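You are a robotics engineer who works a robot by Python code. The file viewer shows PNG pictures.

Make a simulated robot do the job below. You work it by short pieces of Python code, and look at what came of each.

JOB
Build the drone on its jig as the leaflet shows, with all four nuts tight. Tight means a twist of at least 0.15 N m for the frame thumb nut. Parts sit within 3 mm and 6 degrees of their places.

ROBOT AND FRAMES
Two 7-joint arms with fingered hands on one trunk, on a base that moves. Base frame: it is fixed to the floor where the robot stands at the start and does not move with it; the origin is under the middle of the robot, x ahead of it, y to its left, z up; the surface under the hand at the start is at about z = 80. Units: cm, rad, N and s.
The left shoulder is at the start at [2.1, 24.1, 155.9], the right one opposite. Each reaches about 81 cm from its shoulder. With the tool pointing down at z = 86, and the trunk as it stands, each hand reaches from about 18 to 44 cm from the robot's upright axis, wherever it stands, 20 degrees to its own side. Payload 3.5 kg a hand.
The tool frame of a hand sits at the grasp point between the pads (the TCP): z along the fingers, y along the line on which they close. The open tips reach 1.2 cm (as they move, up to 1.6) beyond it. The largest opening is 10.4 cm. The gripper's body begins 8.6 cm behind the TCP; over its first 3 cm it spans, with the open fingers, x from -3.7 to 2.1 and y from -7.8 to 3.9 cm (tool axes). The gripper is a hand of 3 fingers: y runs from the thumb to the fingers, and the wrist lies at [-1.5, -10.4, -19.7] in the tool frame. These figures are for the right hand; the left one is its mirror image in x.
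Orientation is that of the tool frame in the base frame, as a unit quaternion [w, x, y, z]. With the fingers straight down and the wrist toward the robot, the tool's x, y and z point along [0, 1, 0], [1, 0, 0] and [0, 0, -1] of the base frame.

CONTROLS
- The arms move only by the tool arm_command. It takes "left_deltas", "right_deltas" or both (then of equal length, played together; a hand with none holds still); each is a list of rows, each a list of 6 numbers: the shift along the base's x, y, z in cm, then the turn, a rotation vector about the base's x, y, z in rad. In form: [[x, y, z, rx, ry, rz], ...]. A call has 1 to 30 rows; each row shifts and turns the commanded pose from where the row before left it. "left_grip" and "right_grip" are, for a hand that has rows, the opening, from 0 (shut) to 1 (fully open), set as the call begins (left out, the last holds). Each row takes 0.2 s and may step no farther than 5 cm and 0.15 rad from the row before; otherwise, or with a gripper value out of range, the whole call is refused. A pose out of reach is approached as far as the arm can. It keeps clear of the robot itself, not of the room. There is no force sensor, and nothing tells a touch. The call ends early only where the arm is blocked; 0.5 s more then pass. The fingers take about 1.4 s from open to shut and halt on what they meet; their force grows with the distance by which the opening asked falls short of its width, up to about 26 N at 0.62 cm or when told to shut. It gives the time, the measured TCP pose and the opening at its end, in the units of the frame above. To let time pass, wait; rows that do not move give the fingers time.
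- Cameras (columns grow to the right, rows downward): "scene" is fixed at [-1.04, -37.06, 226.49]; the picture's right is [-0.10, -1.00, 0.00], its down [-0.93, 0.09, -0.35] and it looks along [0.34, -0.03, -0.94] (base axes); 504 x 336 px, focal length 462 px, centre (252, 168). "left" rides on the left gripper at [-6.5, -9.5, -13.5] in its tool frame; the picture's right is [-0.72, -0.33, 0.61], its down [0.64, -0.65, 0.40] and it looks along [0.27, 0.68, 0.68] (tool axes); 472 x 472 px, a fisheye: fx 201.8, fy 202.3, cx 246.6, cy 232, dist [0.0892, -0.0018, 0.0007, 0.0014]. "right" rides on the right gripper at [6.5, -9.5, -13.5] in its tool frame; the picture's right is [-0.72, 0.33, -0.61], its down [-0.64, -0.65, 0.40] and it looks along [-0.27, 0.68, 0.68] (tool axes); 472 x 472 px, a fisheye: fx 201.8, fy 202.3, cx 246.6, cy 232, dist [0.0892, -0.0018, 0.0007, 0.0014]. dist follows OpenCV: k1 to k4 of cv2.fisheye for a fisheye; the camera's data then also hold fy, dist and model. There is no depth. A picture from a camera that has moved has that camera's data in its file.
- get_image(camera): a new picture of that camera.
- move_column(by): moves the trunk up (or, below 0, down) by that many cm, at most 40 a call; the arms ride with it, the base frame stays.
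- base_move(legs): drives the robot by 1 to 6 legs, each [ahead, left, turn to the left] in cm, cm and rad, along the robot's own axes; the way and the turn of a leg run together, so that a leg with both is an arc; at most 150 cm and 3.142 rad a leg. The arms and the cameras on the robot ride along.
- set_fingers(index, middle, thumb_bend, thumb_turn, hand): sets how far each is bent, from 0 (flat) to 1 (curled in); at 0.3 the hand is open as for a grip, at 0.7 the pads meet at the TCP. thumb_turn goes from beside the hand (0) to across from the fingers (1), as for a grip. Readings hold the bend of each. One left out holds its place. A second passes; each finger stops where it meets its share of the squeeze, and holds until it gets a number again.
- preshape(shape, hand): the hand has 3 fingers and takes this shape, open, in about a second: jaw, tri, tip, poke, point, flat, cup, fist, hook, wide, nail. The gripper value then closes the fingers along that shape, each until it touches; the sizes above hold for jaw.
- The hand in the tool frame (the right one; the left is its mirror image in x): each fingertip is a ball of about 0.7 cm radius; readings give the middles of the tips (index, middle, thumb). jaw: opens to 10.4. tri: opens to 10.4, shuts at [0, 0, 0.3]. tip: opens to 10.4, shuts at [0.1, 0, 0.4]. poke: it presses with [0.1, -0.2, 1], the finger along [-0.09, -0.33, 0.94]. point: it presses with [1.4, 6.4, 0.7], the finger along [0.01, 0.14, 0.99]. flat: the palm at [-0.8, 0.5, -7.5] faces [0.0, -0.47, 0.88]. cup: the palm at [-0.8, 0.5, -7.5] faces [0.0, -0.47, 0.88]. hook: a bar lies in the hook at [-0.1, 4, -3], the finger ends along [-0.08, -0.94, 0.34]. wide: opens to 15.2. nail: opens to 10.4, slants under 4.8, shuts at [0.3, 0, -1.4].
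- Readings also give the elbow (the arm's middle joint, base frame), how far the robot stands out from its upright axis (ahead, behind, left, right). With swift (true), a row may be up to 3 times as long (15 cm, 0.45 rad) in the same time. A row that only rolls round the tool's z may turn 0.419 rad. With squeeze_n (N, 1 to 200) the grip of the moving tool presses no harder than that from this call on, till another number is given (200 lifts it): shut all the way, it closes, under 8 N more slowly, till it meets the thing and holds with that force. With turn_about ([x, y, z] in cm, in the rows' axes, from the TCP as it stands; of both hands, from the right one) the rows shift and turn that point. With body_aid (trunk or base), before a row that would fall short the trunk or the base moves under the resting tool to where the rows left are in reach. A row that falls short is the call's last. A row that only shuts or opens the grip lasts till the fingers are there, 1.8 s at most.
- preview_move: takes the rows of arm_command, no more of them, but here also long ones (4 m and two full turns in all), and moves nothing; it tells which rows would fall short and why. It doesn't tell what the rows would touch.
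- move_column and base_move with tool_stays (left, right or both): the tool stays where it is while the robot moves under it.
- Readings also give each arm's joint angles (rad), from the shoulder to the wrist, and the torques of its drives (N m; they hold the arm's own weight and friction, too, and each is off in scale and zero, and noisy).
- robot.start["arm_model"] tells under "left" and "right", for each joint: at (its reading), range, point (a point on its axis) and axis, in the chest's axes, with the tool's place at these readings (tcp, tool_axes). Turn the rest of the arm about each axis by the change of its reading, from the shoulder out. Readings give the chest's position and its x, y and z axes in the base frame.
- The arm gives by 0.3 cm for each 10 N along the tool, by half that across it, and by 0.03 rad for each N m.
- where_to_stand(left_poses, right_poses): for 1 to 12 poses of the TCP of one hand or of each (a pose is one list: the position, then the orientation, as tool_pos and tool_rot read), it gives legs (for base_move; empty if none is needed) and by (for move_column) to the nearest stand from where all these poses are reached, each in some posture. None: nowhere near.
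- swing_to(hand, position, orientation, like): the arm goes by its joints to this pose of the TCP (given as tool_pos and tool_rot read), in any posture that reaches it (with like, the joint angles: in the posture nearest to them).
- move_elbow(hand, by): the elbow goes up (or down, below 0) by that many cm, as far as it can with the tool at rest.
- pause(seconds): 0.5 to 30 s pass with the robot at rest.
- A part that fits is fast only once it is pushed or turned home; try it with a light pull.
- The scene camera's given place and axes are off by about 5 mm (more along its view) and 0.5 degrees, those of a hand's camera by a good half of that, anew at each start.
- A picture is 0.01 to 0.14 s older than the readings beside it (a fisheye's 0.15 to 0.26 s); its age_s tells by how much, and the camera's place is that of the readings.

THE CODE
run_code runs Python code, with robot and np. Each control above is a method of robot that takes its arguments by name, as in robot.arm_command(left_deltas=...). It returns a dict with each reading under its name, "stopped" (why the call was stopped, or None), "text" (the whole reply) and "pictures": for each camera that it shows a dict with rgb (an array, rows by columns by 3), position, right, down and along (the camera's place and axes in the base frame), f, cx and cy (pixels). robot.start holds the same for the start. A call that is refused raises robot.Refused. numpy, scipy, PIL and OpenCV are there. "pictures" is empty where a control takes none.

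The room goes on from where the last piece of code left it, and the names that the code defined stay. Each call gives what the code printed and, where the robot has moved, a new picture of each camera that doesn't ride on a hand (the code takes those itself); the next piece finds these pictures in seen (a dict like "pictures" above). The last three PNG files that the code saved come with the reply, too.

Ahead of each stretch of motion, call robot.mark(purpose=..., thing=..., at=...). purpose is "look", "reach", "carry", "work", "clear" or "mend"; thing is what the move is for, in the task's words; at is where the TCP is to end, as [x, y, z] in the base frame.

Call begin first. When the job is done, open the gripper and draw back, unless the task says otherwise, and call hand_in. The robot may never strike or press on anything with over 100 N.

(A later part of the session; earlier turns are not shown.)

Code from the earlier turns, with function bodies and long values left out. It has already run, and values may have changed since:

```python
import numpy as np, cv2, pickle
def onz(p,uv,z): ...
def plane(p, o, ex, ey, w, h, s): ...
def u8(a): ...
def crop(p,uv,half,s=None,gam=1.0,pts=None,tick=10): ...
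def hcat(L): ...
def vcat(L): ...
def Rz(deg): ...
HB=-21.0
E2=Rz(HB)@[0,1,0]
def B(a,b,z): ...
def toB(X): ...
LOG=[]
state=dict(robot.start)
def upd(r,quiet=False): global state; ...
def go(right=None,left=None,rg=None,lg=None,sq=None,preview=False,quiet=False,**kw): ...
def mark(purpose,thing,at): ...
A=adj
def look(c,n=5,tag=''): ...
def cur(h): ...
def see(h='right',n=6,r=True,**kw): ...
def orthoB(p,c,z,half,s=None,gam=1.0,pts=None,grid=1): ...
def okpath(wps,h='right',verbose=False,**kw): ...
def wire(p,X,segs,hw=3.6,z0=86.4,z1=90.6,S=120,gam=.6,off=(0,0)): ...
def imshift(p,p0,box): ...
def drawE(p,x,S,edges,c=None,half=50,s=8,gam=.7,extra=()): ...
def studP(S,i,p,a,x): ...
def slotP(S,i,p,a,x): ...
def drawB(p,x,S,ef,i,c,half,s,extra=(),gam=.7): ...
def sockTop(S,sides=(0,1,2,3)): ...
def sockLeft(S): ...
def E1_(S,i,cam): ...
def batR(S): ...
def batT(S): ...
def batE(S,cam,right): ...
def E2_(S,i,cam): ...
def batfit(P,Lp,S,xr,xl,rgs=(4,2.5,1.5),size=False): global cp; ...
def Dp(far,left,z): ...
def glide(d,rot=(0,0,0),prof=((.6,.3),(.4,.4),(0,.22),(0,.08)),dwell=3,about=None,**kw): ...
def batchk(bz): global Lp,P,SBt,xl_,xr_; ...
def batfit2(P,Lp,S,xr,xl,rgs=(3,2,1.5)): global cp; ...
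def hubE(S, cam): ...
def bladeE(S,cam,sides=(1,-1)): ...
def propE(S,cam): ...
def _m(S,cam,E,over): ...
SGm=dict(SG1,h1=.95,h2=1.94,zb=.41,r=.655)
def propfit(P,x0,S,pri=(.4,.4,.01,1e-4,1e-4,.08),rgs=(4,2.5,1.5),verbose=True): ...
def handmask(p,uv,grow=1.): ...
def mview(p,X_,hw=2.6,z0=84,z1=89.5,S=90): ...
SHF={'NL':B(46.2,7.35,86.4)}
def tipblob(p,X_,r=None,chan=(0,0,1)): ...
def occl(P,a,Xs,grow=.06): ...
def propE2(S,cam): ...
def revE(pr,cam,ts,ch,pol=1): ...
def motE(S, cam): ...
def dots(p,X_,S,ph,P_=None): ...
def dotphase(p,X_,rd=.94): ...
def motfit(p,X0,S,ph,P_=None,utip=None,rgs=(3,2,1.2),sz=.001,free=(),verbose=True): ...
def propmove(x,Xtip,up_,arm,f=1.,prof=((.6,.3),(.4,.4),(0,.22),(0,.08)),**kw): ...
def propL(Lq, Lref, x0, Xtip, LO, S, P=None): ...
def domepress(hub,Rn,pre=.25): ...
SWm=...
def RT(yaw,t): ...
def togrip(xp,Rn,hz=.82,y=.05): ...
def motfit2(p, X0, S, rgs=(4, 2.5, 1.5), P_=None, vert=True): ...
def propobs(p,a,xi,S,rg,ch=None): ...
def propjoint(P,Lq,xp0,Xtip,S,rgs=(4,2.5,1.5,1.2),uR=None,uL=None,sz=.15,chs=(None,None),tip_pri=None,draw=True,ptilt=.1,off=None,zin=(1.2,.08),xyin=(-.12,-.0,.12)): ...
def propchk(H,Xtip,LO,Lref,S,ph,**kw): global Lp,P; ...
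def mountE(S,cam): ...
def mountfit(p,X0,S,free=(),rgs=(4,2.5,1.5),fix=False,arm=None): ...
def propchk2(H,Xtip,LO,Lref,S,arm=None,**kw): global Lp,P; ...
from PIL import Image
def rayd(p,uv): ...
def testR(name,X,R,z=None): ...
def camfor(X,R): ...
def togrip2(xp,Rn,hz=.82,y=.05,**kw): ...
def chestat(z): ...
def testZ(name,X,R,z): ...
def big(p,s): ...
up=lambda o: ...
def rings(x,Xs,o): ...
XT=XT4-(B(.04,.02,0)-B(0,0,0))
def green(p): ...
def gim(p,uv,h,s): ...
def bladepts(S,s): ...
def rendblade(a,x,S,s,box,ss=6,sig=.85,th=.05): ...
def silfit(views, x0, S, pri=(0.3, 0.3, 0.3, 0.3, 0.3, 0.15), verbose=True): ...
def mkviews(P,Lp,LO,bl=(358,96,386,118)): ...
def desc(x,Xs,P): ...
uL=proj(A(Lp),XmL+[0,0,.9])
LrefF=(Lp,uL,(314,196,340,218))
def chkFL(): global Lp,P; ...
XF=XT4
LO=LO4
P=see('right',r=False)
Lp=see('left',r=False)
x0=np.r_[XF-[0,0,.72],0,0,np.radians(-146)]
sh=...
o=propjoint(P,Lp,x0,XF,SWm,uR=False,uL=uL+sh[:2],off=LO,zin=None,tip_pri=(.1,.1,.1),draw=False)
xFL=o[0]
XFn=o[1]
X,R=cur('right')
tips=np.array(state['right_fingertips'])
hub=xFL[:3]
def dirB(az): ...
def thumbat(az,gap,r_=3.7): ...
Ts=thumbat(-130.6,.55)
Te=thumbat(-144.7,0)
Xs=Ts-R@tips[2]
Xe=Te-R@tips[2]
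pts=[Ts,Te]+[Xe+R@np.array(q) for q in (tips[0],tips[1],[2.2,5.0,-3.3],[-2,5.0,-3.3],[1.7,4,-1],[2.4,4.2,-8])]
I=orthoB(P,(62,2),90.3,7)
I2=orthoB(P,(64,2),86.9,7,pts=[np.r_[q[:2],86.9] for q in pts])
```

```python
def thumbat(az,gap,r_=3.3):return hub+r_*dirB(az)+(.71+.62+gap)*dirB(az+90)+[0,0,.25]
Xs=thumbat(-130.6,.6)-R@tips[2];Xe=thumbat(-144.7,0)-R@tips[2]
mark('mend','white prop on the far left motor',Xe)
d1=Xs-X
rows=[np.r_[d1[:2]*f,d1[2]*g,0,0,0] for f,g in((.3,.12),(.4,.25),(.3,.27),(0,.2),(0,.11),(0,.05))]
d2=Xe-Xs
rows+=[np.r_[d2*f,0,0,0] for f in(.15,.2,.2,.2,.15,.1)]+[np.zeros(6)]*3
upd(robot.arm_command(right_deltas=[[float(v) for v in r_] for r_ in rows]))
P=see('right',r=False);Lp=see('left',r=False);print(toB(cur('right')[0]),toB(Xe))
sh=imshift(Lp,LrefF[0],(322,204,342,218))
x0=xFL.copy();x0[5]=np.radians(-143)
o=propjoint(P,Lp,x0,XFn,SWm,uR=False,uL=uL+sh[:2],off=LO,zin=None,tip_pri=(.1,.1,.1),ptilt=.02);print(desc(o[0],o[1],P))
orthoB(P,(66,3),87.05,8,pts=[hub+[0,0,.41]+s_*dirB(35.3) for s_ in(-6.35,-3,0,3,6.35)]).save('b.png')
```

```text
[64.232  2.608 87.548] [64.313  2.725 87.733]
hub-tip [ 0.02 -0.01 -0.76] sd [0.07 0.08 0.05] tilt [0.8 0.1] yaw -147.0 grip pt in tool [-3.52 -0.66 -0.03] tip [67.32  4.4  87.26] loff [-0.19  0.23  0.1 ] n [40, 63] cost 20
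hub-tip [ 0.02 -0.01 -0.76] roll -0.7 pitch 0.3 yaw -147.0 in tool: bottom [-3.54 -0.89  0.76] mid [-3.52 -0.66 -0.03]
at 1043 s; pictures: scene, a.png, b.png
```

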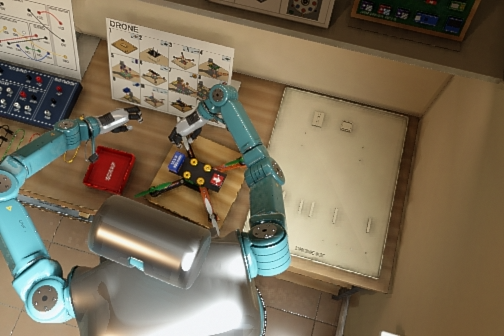

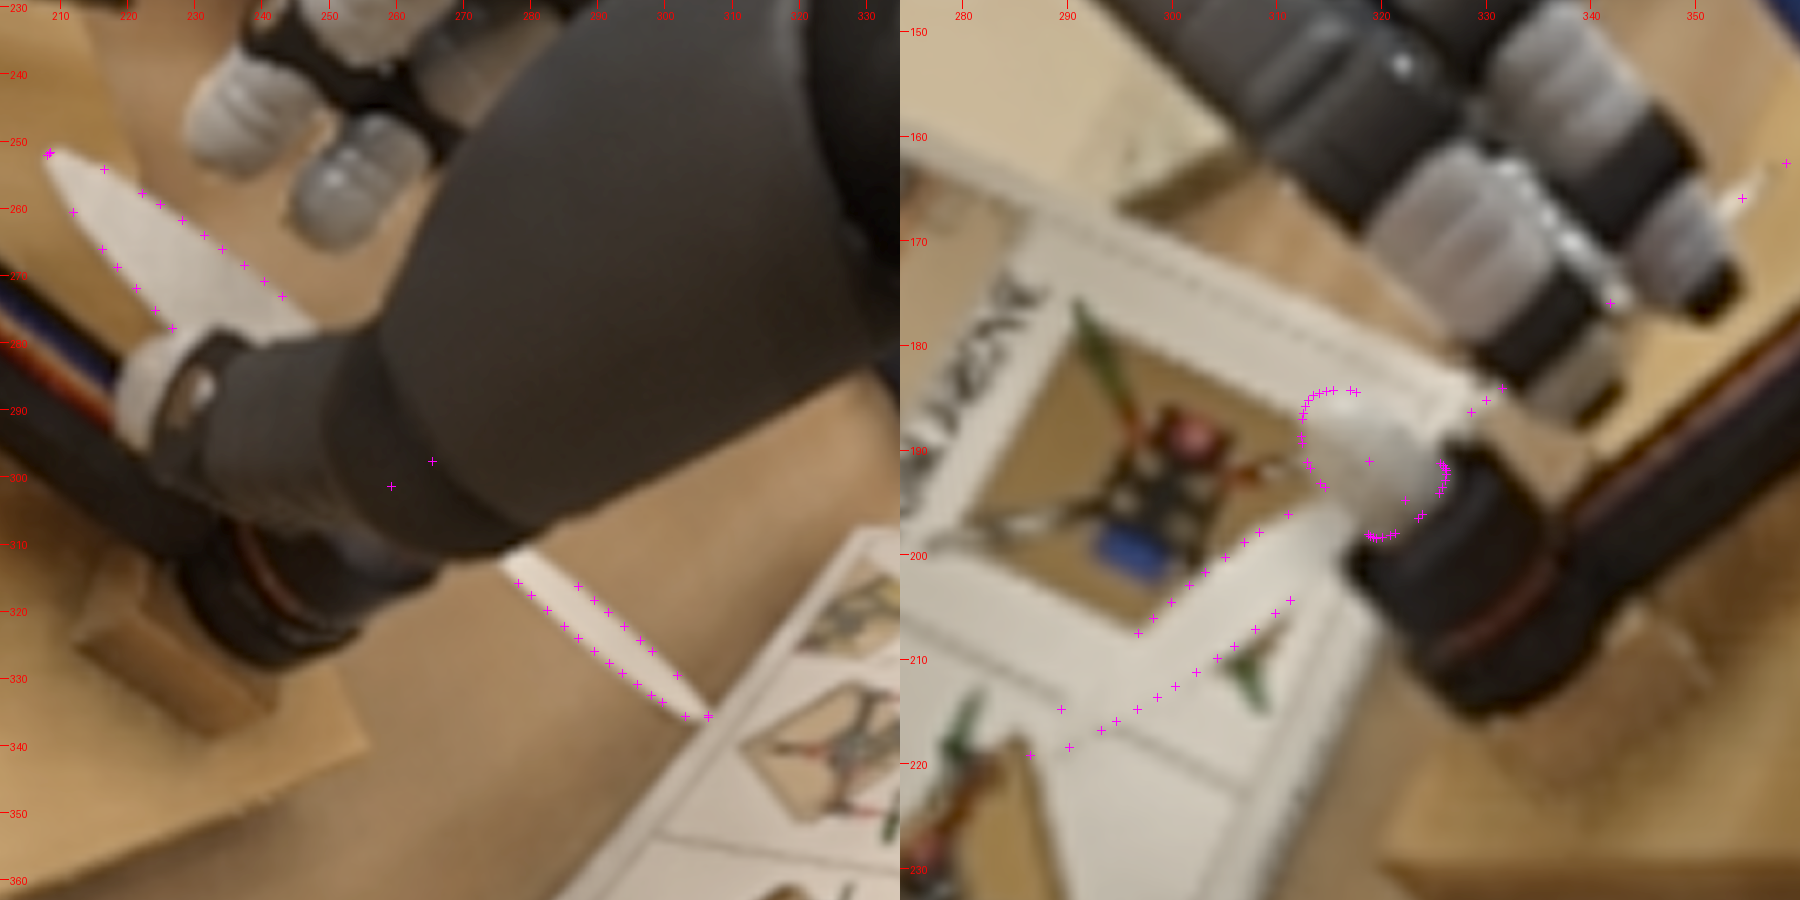

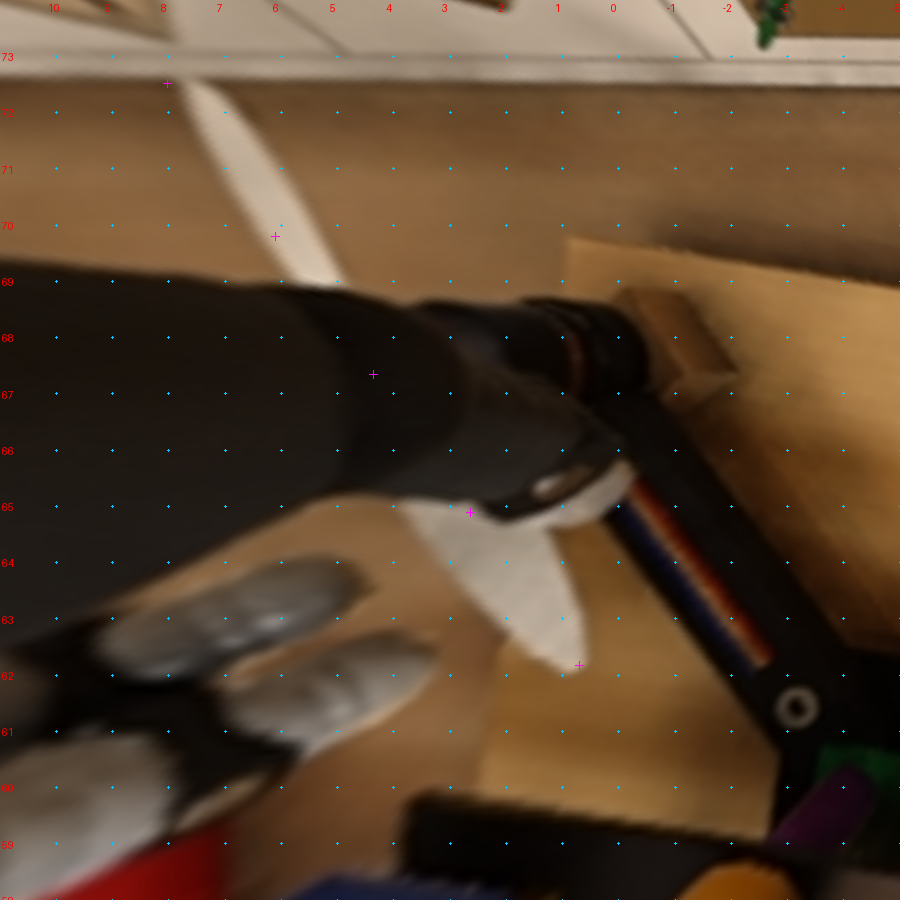

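```python
X,R=cur('right');bk=dirB(-54.7)
wR=[(X+.6*bk+[0,0,.2],R),(X+1.2*bk+[0,0,4.5],R),(B(65,-8,99),RT(115,12))]
wR2=[(B(62,-30,102),RT(90,6))]
print(okpath(wR+wR2,verbose=True))
if okpath(wR+wR2):
    mark('clear','drone',wR2[-1][0])
    upd(robot.arm_command(right_deltas=[[float(v) for v in np.r_[q,0,0,0]] for q in (.35*bk,.35*bk+[0,0,.4],.3*bk+[0,0,1.5],.2*bk+[0,0,2.6])]))
    go(right=wR[2:]+wR2,rg=1.0,sq=200,dwell=3)
    P=see('right',r=False);Lp=see('left',r=False);Ps=look('scene')
    big(P,2).save('r.png');big(Lp,2).save('l.png');big(Ps,3).save('s.png')
```

```text
12 ['every row is in reach']
True
right B [ 61.82  -30.148 102.03 ] rot/down [ 4.6 -5.2 90. ] w 9.68 elbow [ 44.  -54.8 103.8] q [0.016, 0.927, 0.607, 2.14, 1.73, -1.693, -0.658]
t 1047.4 chest [ 18.4 -12.7 121.2] [8.36, -19.46, 0.132]
at 1049 s; pictures: scene, r.png, l.png, s.png
```

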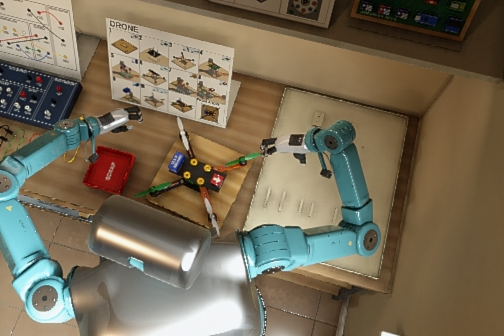

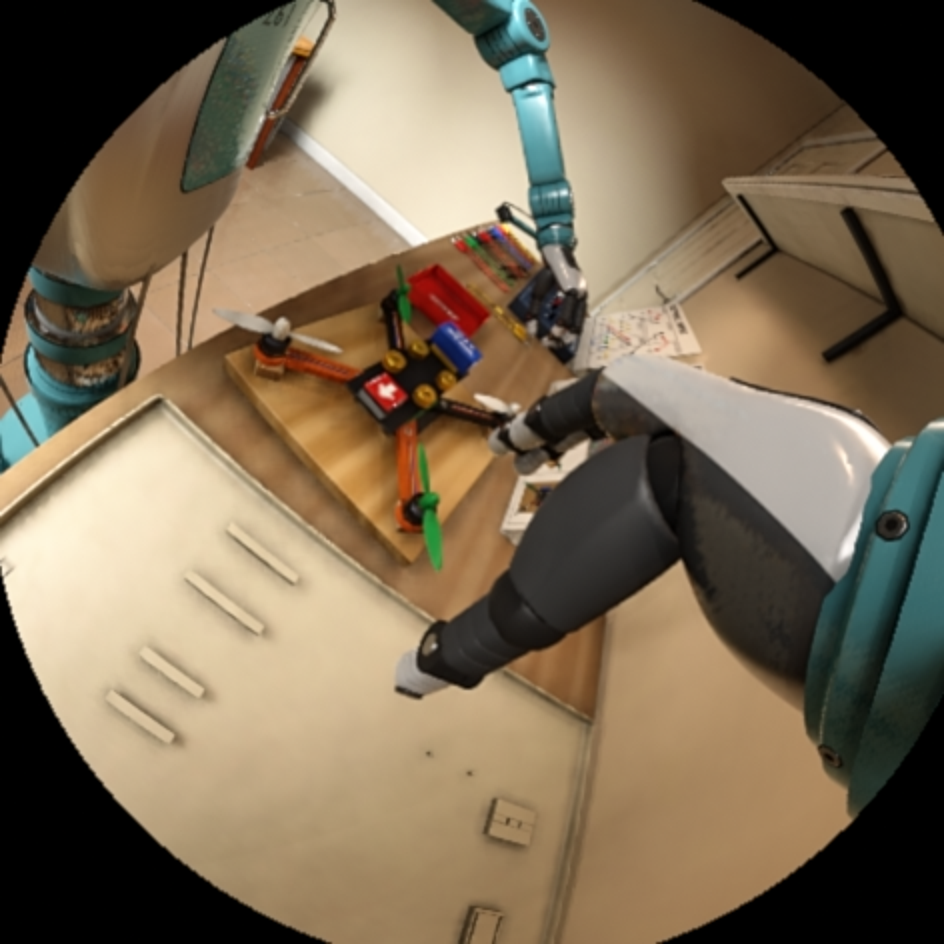

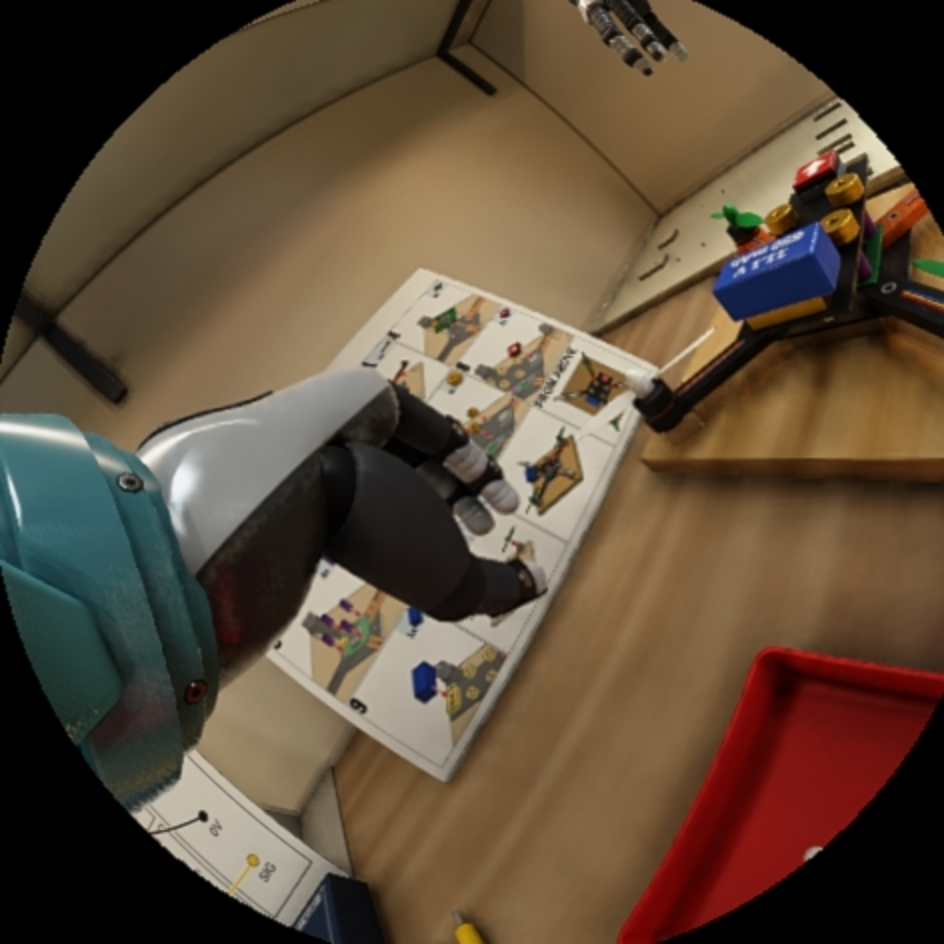

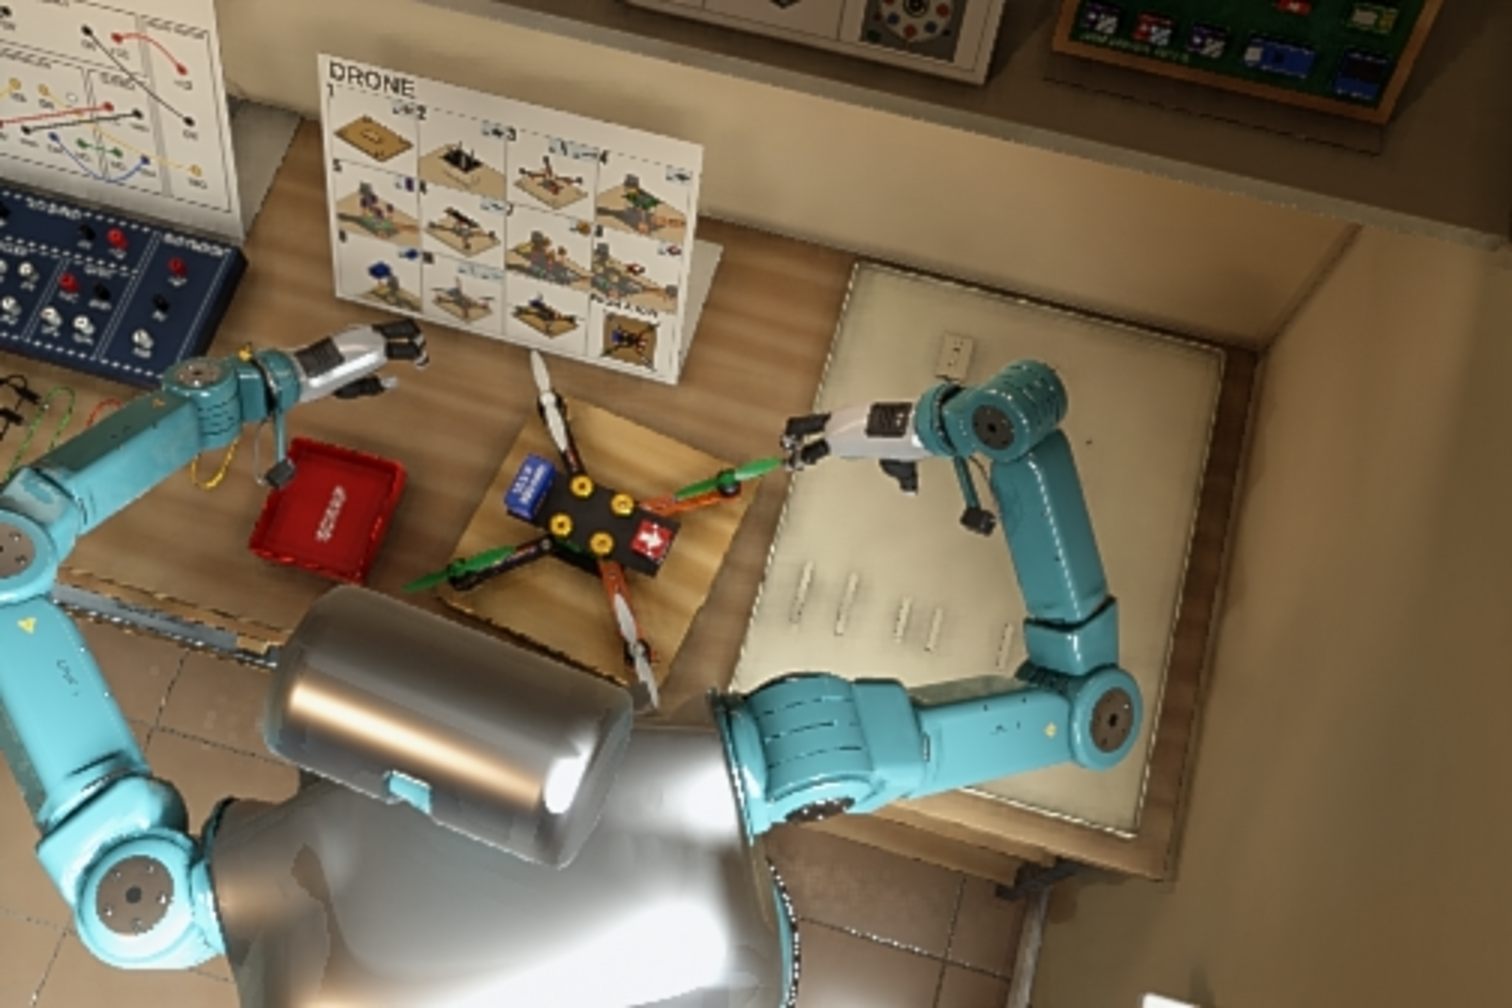

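```python
sc=[p for p in LOG[585:] if p['cam']=='scene'];print([p['i'] for p in sc])
lf=[p for p in LOG[585:] if p['cam']=='left'];print([p['i'] for p in lf])
Ps=look('scene',12)
hcat([crop(sc[1],(195,178),66,s=7,gam=.8),crop(Ps,(195,178),66,s=7,gam=.8)]).save('a.png')
sel=[LOG[i] for i in (601,618,625,635,637)]+[Lp]
print([(p['i'],p['cam']) for p in sel])
vcat([hcat([crop(p,(400,125),50,s=6,gam=.7) for p in sel[:3]]),hcat([crop(p,(400,125),50,s=6,gam=.7) for p in sel[3:]])]).save('b.png')
```

```text
[589, 594, 642]
[585, 588, 591, 593, 596, 601, 604, 606, 608, 610, 612, 614, 616, 618, 622, 625, 627, 629, 631, 633, 635, 637, 639, 641]
[(601, 'left'), (618, 'left'), (625, 'left'), (635, 'left'), (637, 'left'), (641, 'left')]
at 1051 s; pictures: a.png, b.png
```

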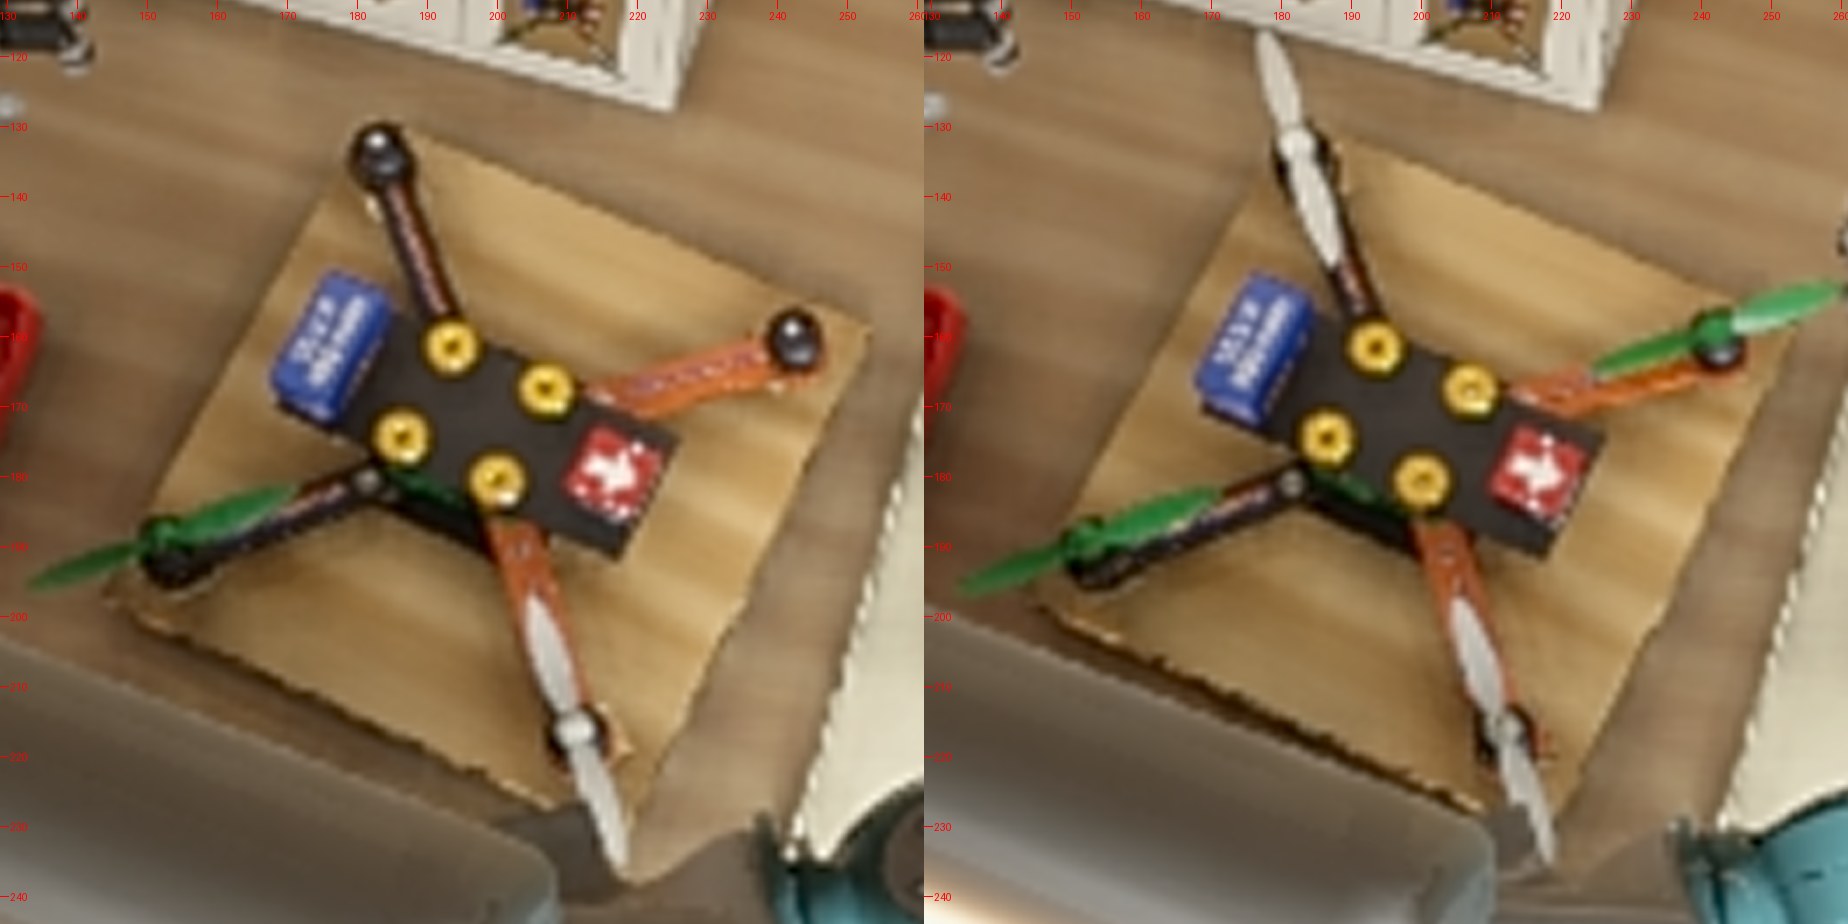

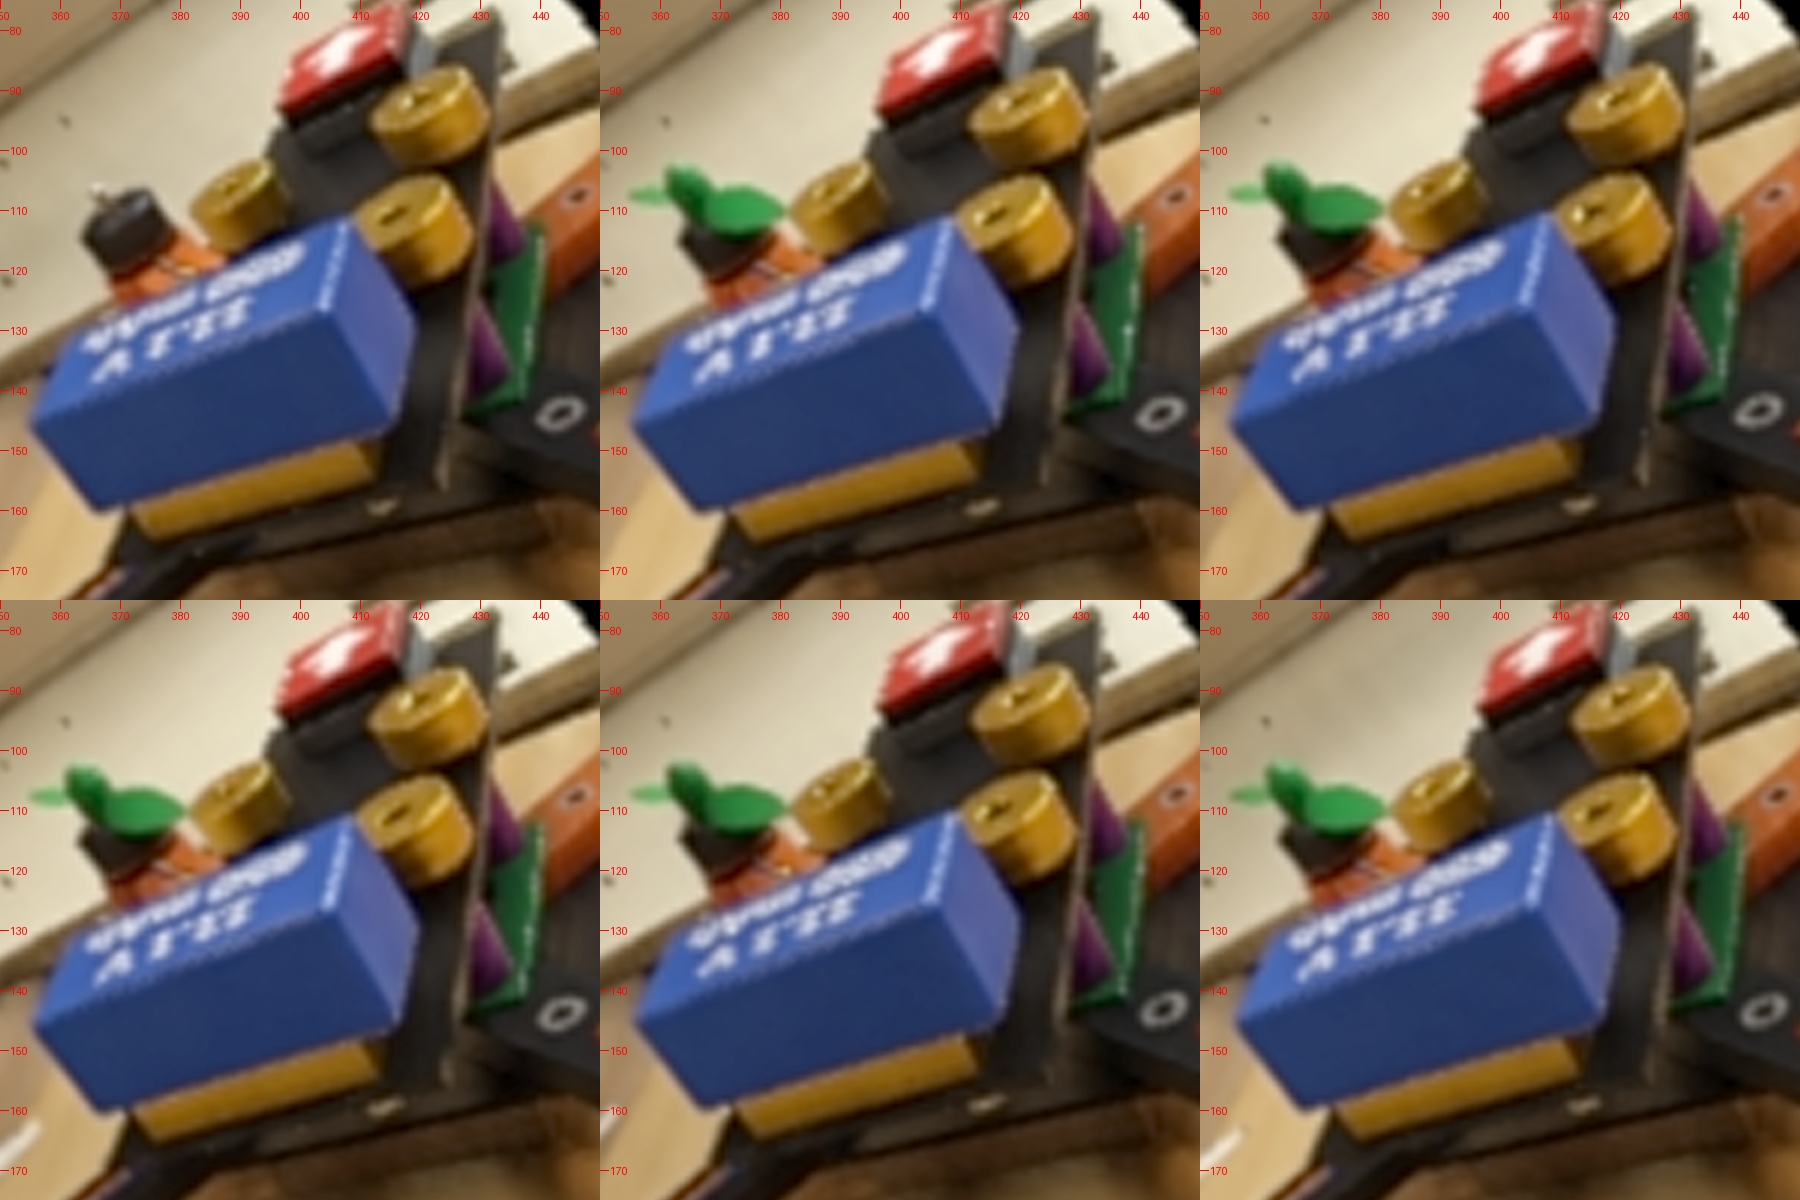

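```python
pL=LOG[636];print(pL['cam'])
c0=B(75,-7,80);top=B(90.42,-7.5,106.36);upv=(top-c0);upv-= (upv@E2)*E2;upv/=np.linalg.norm(upv)
im=u8(plane(A(pL),c0+11.5*E2+11.5*upv,-E2,-upv,12,12,70));I1=Image.fromarray(u8(255*(im/255.)**.7))
I2=orthoB(Ps,(55.3,-4.4),87,21,s=20,gam=.8,grid=5)
hcat([I1,I2]).save('a.png')
out=[]
for k,Xh,yaw,S in(('NR',SHF['NR']+[0,0,.12],35.3,SWm),('NL',SHF['NL']+[0,0,.12],125.3,SGm),('FR',XT-[0,0,.7],-55,SGm)):
    x=propfit(P,np.r_[Xh,0,0,np.radians(yaw)],S,pri=(.4,.4,.01,.03,.03,.1),rgs=(4,3,2,1.5));out.append(drawE(P,x,S,propE2,half=36,s=8,gam=.8))
hcat(out).save('b.png')
sh=imshift(Lp,LrefF[0],(322,204,342,218))
x=propL(Lp,(LrefF[0],uL,(322,204,342,218)),np.r_[XF-[0,0,.7],0,0,np.radians(-146)],XF,LO,SWm)
```

```text
right
640 prop [ 43.049 -13.05   86.52 ] tilt [ 1.4 -0.2] yaw 34.7 in tool [18.83 15.25 17.13]
640 prop [46.401  6.826 86.52 ] tilt [1.4 0.8] yaw 124.0 in tool [15.45 35.   19.28]
640 prop [ 63.519 -17.019  86.492] tilt [-2.3  1.2] yaw -56.1 in tool [-1.63 11.26 16.84]
641 hub below tip 0.68 tilt [-1.1 -1.5] yaw -146.5 93
at 1051 s; pictures: a.png, b.png
```

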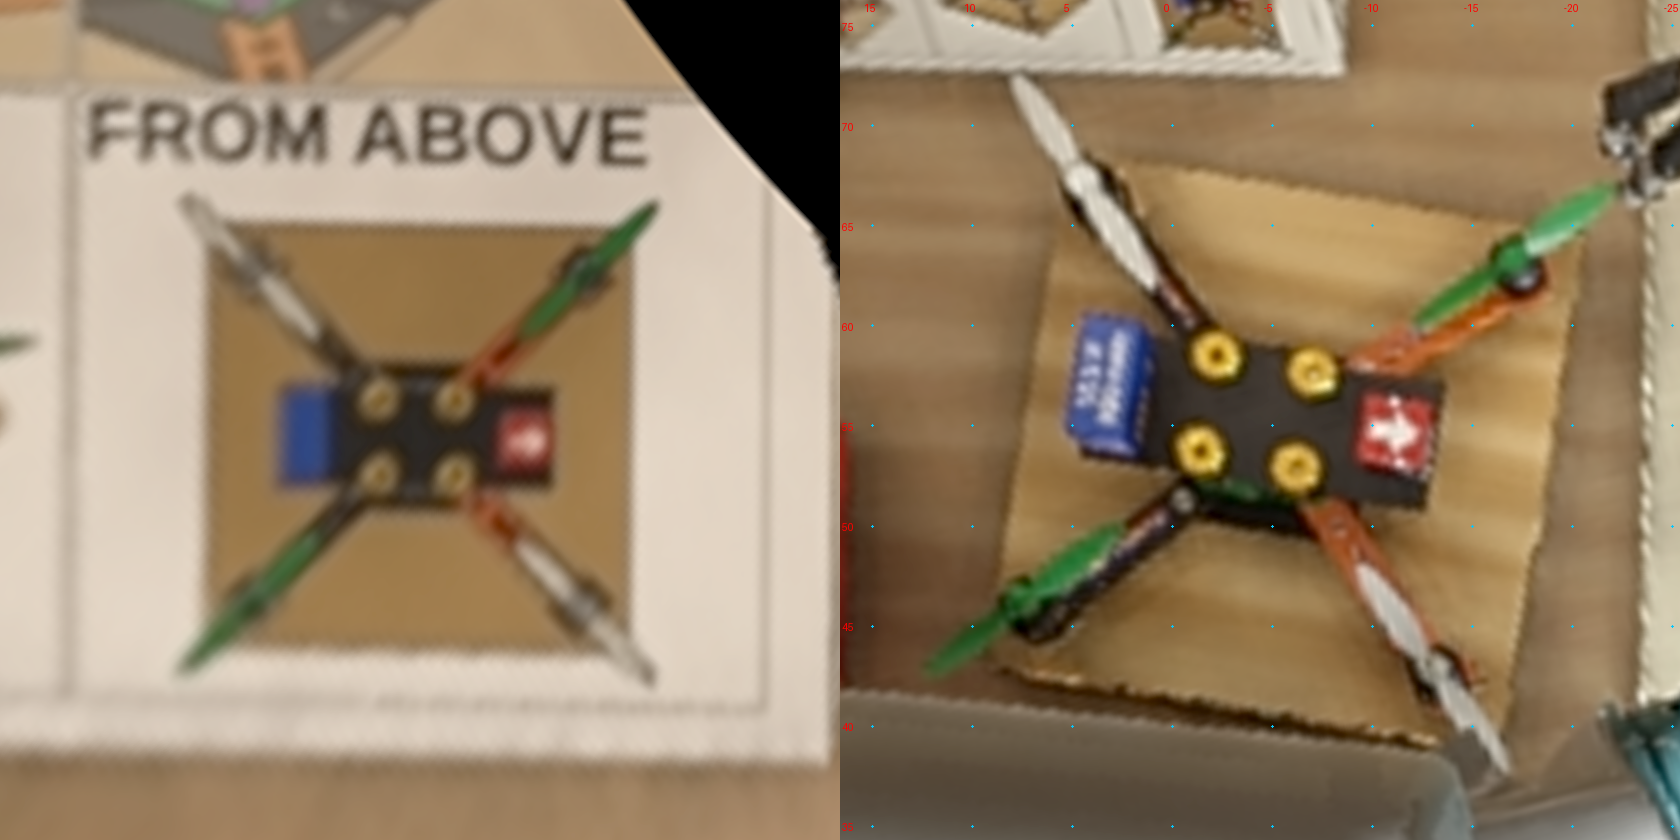

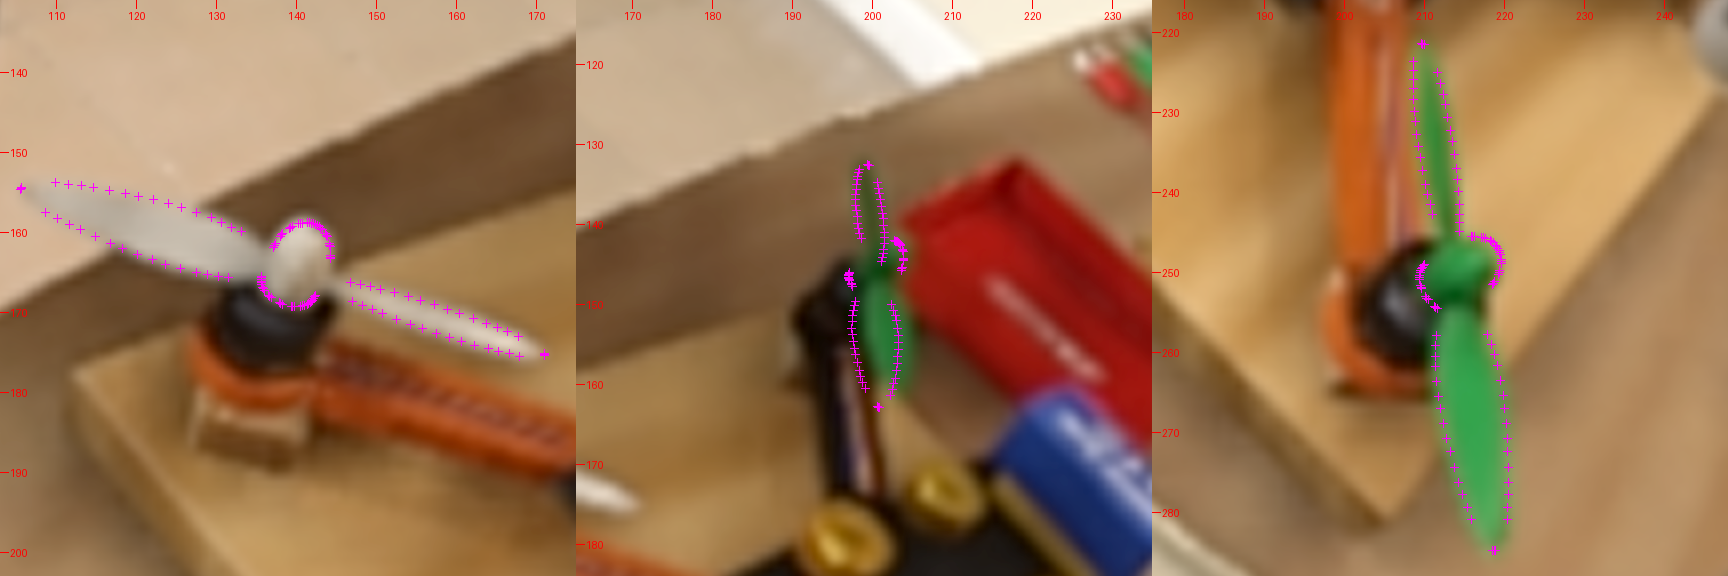

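```python
x=propfit(P,np.r_[B(46.5,6.7,86.52),0,0,np.radians(128)],SGm,pri=(.4,.4,.01,.02,.02,.1),rgs=(3,2,1.5))
XL,RL=cur('left');XLn=B(55,26,103)
if okpath([(XLn,RL)],h='left',verbose=True):
    mark('clear','drone',XLn)
    go(left=[(XLn,RL)],lg=1.0,dwell=3)
Lp=look('left');P=look('right');Ps=look('scene',8)
big(Lp,2).save('l.png');big(Ps,3).save('s.png');print(state['left_width'],state['right_width'])
```

```text
640 prop [46.404  6.812 86.52 ] tilt [1.1 0.7] yaw 123.8 in tool [15.45 34.99 19.28]
7 ['every row is in reach']
left B [ 54.836  26.052 102.91 ] rot/down [ -4.6 -26.  -39.9] w 10.27 elbow [ 16.   38.1 128. ] q [2.11, 0.871, -2.349, 1.649, 0.087, 0.476, 1.407]
t 1055.3 chest [ 18.5 -12.8 121.5] [8.36, -19.46, 0.132]
10.27 9.68
at 1057 s; pictures: scene, l.png, s.png
```

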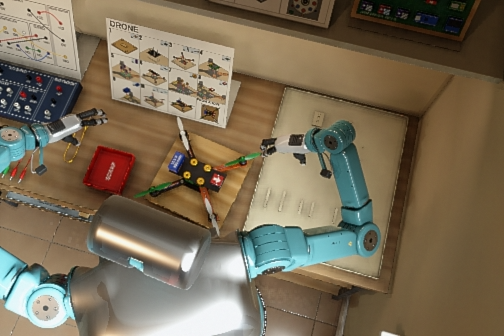

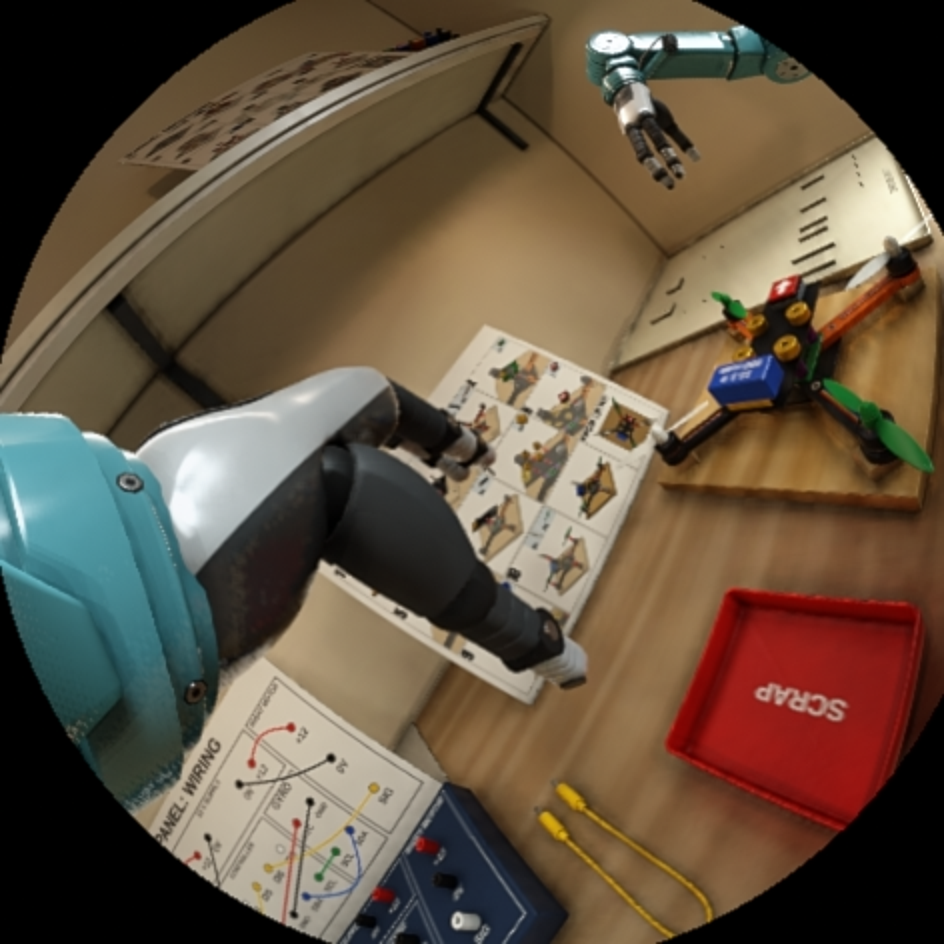

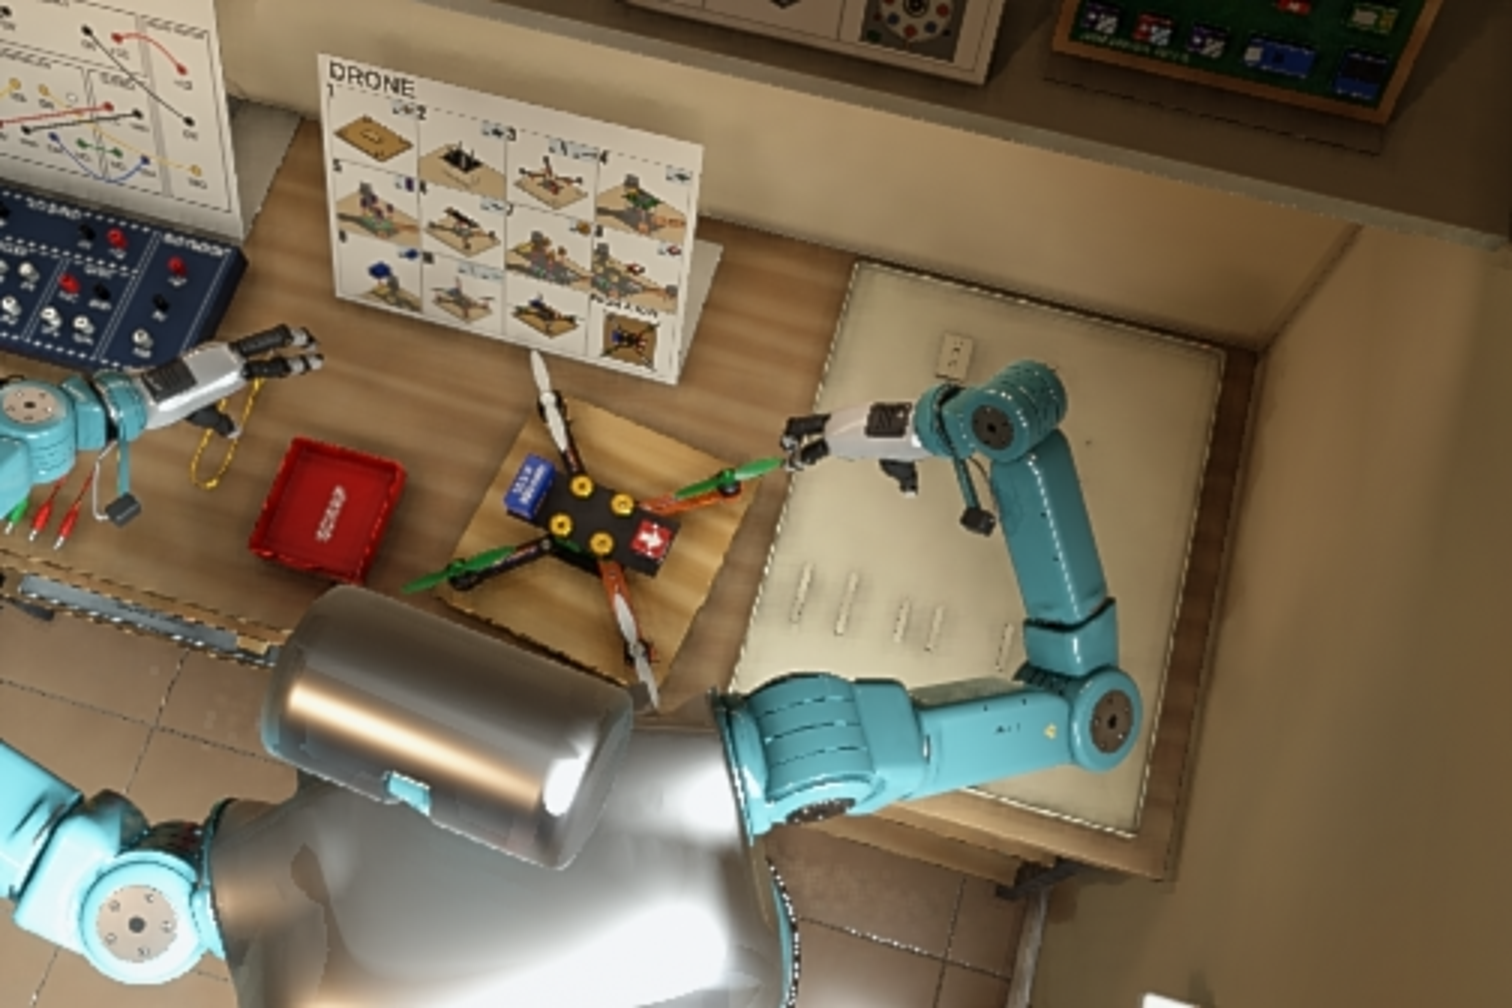

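```python
ims=[]
for y0 in(125,129):
    x=propfit(Lp,np.r_[B(46.4,6.7,86.5),0,0,np.radians(y0)],SGm,pri=(.5,.5,.01,.02,.02,.1),rgs=(5,4,3,2,1.5))
ims.append(drawE(Lp,x,SGm,propE2,half=40,s=10,gam=.7))
x_=propfit(LOG[591],np.r_[B(46.4,6.7,86.5),0,0,np.radians(126)],SGm,pri=(.5,.5,.01,.02,.02,.1),rgs=(5,4,3,2,1.5))
ims.append(orthoB(Lp,(48,4.5),86.9,9,s=44,gam=.7,pts=[x[:3]+[0,0,.41]+s_*dirB(125.4) for s_ in(-6.35,-3,0,3,6.35)]))
hcat(ims).save('a.png')
def axis_scene(p):
    g=np.clip(green(p)-3,0,None)[176:202,128:174];vv,uu=np.mgrid[176:202,128:174];k=g>4;Q=np.array([toB(onz(A(p),np.array([u,v],float),86.95))[:2] for u,v in zip(uu[k],vv[k])]);w=g[k];c=(Q*w[:,None]).sum(0)/w.sum();e=np.linalg.eigh(((Q-c)*w[:,None]).T@(Q-c))[1][:,1];return c.round(2),np.degrees(np.arctan2(e[1],e[0]))%180
for p in [q for q in LOG[585:] if q['cam']=='scene']:print(p['i'],axis_scene(p))
```

```text
644 prop [46.284  7.55  86.5  ] tilt [-0.4 -0.1] yaw 127.3 in tool [-20.96  -1.7   15.65]
644 prop [46.28   7.554 86.5  ] tilt [-0.4  0. ] yaw 127.3 in tool [-20.96  -1.7   15.65]
591 prop [46.057  6.725 86.5  ] tilt [0.4 0.3] yaw 128.9 in tool [-12.67   3.47   1.32]
589 (array([47.04,  6.72]), np.float64(126.39451149918503))
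594 (array([47.11,  6.63]), np.float64(126.5396868761261))
642 (array([46.86,  6.69]), np.float64(127.44451660695235))
643 (array([46.86,  6.7 ]), np.float64(127.4507682473397))
646 (array([46.57,  7.07]), np.float64(127.40181868179897))
at 1057 s; pictures: a.png
```

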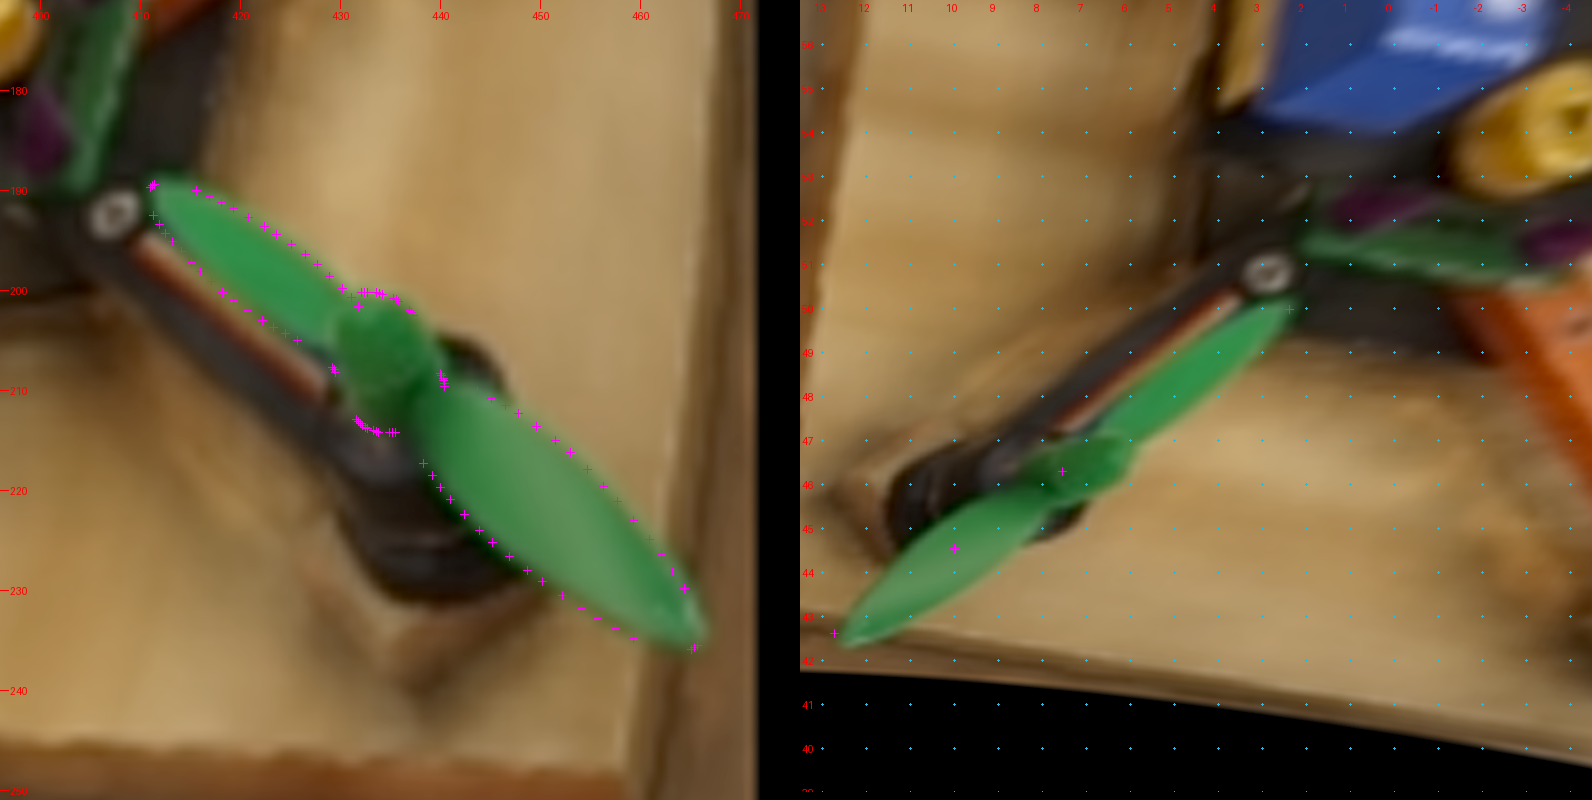

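Request:
hand_in()

```text
Handed in.
```

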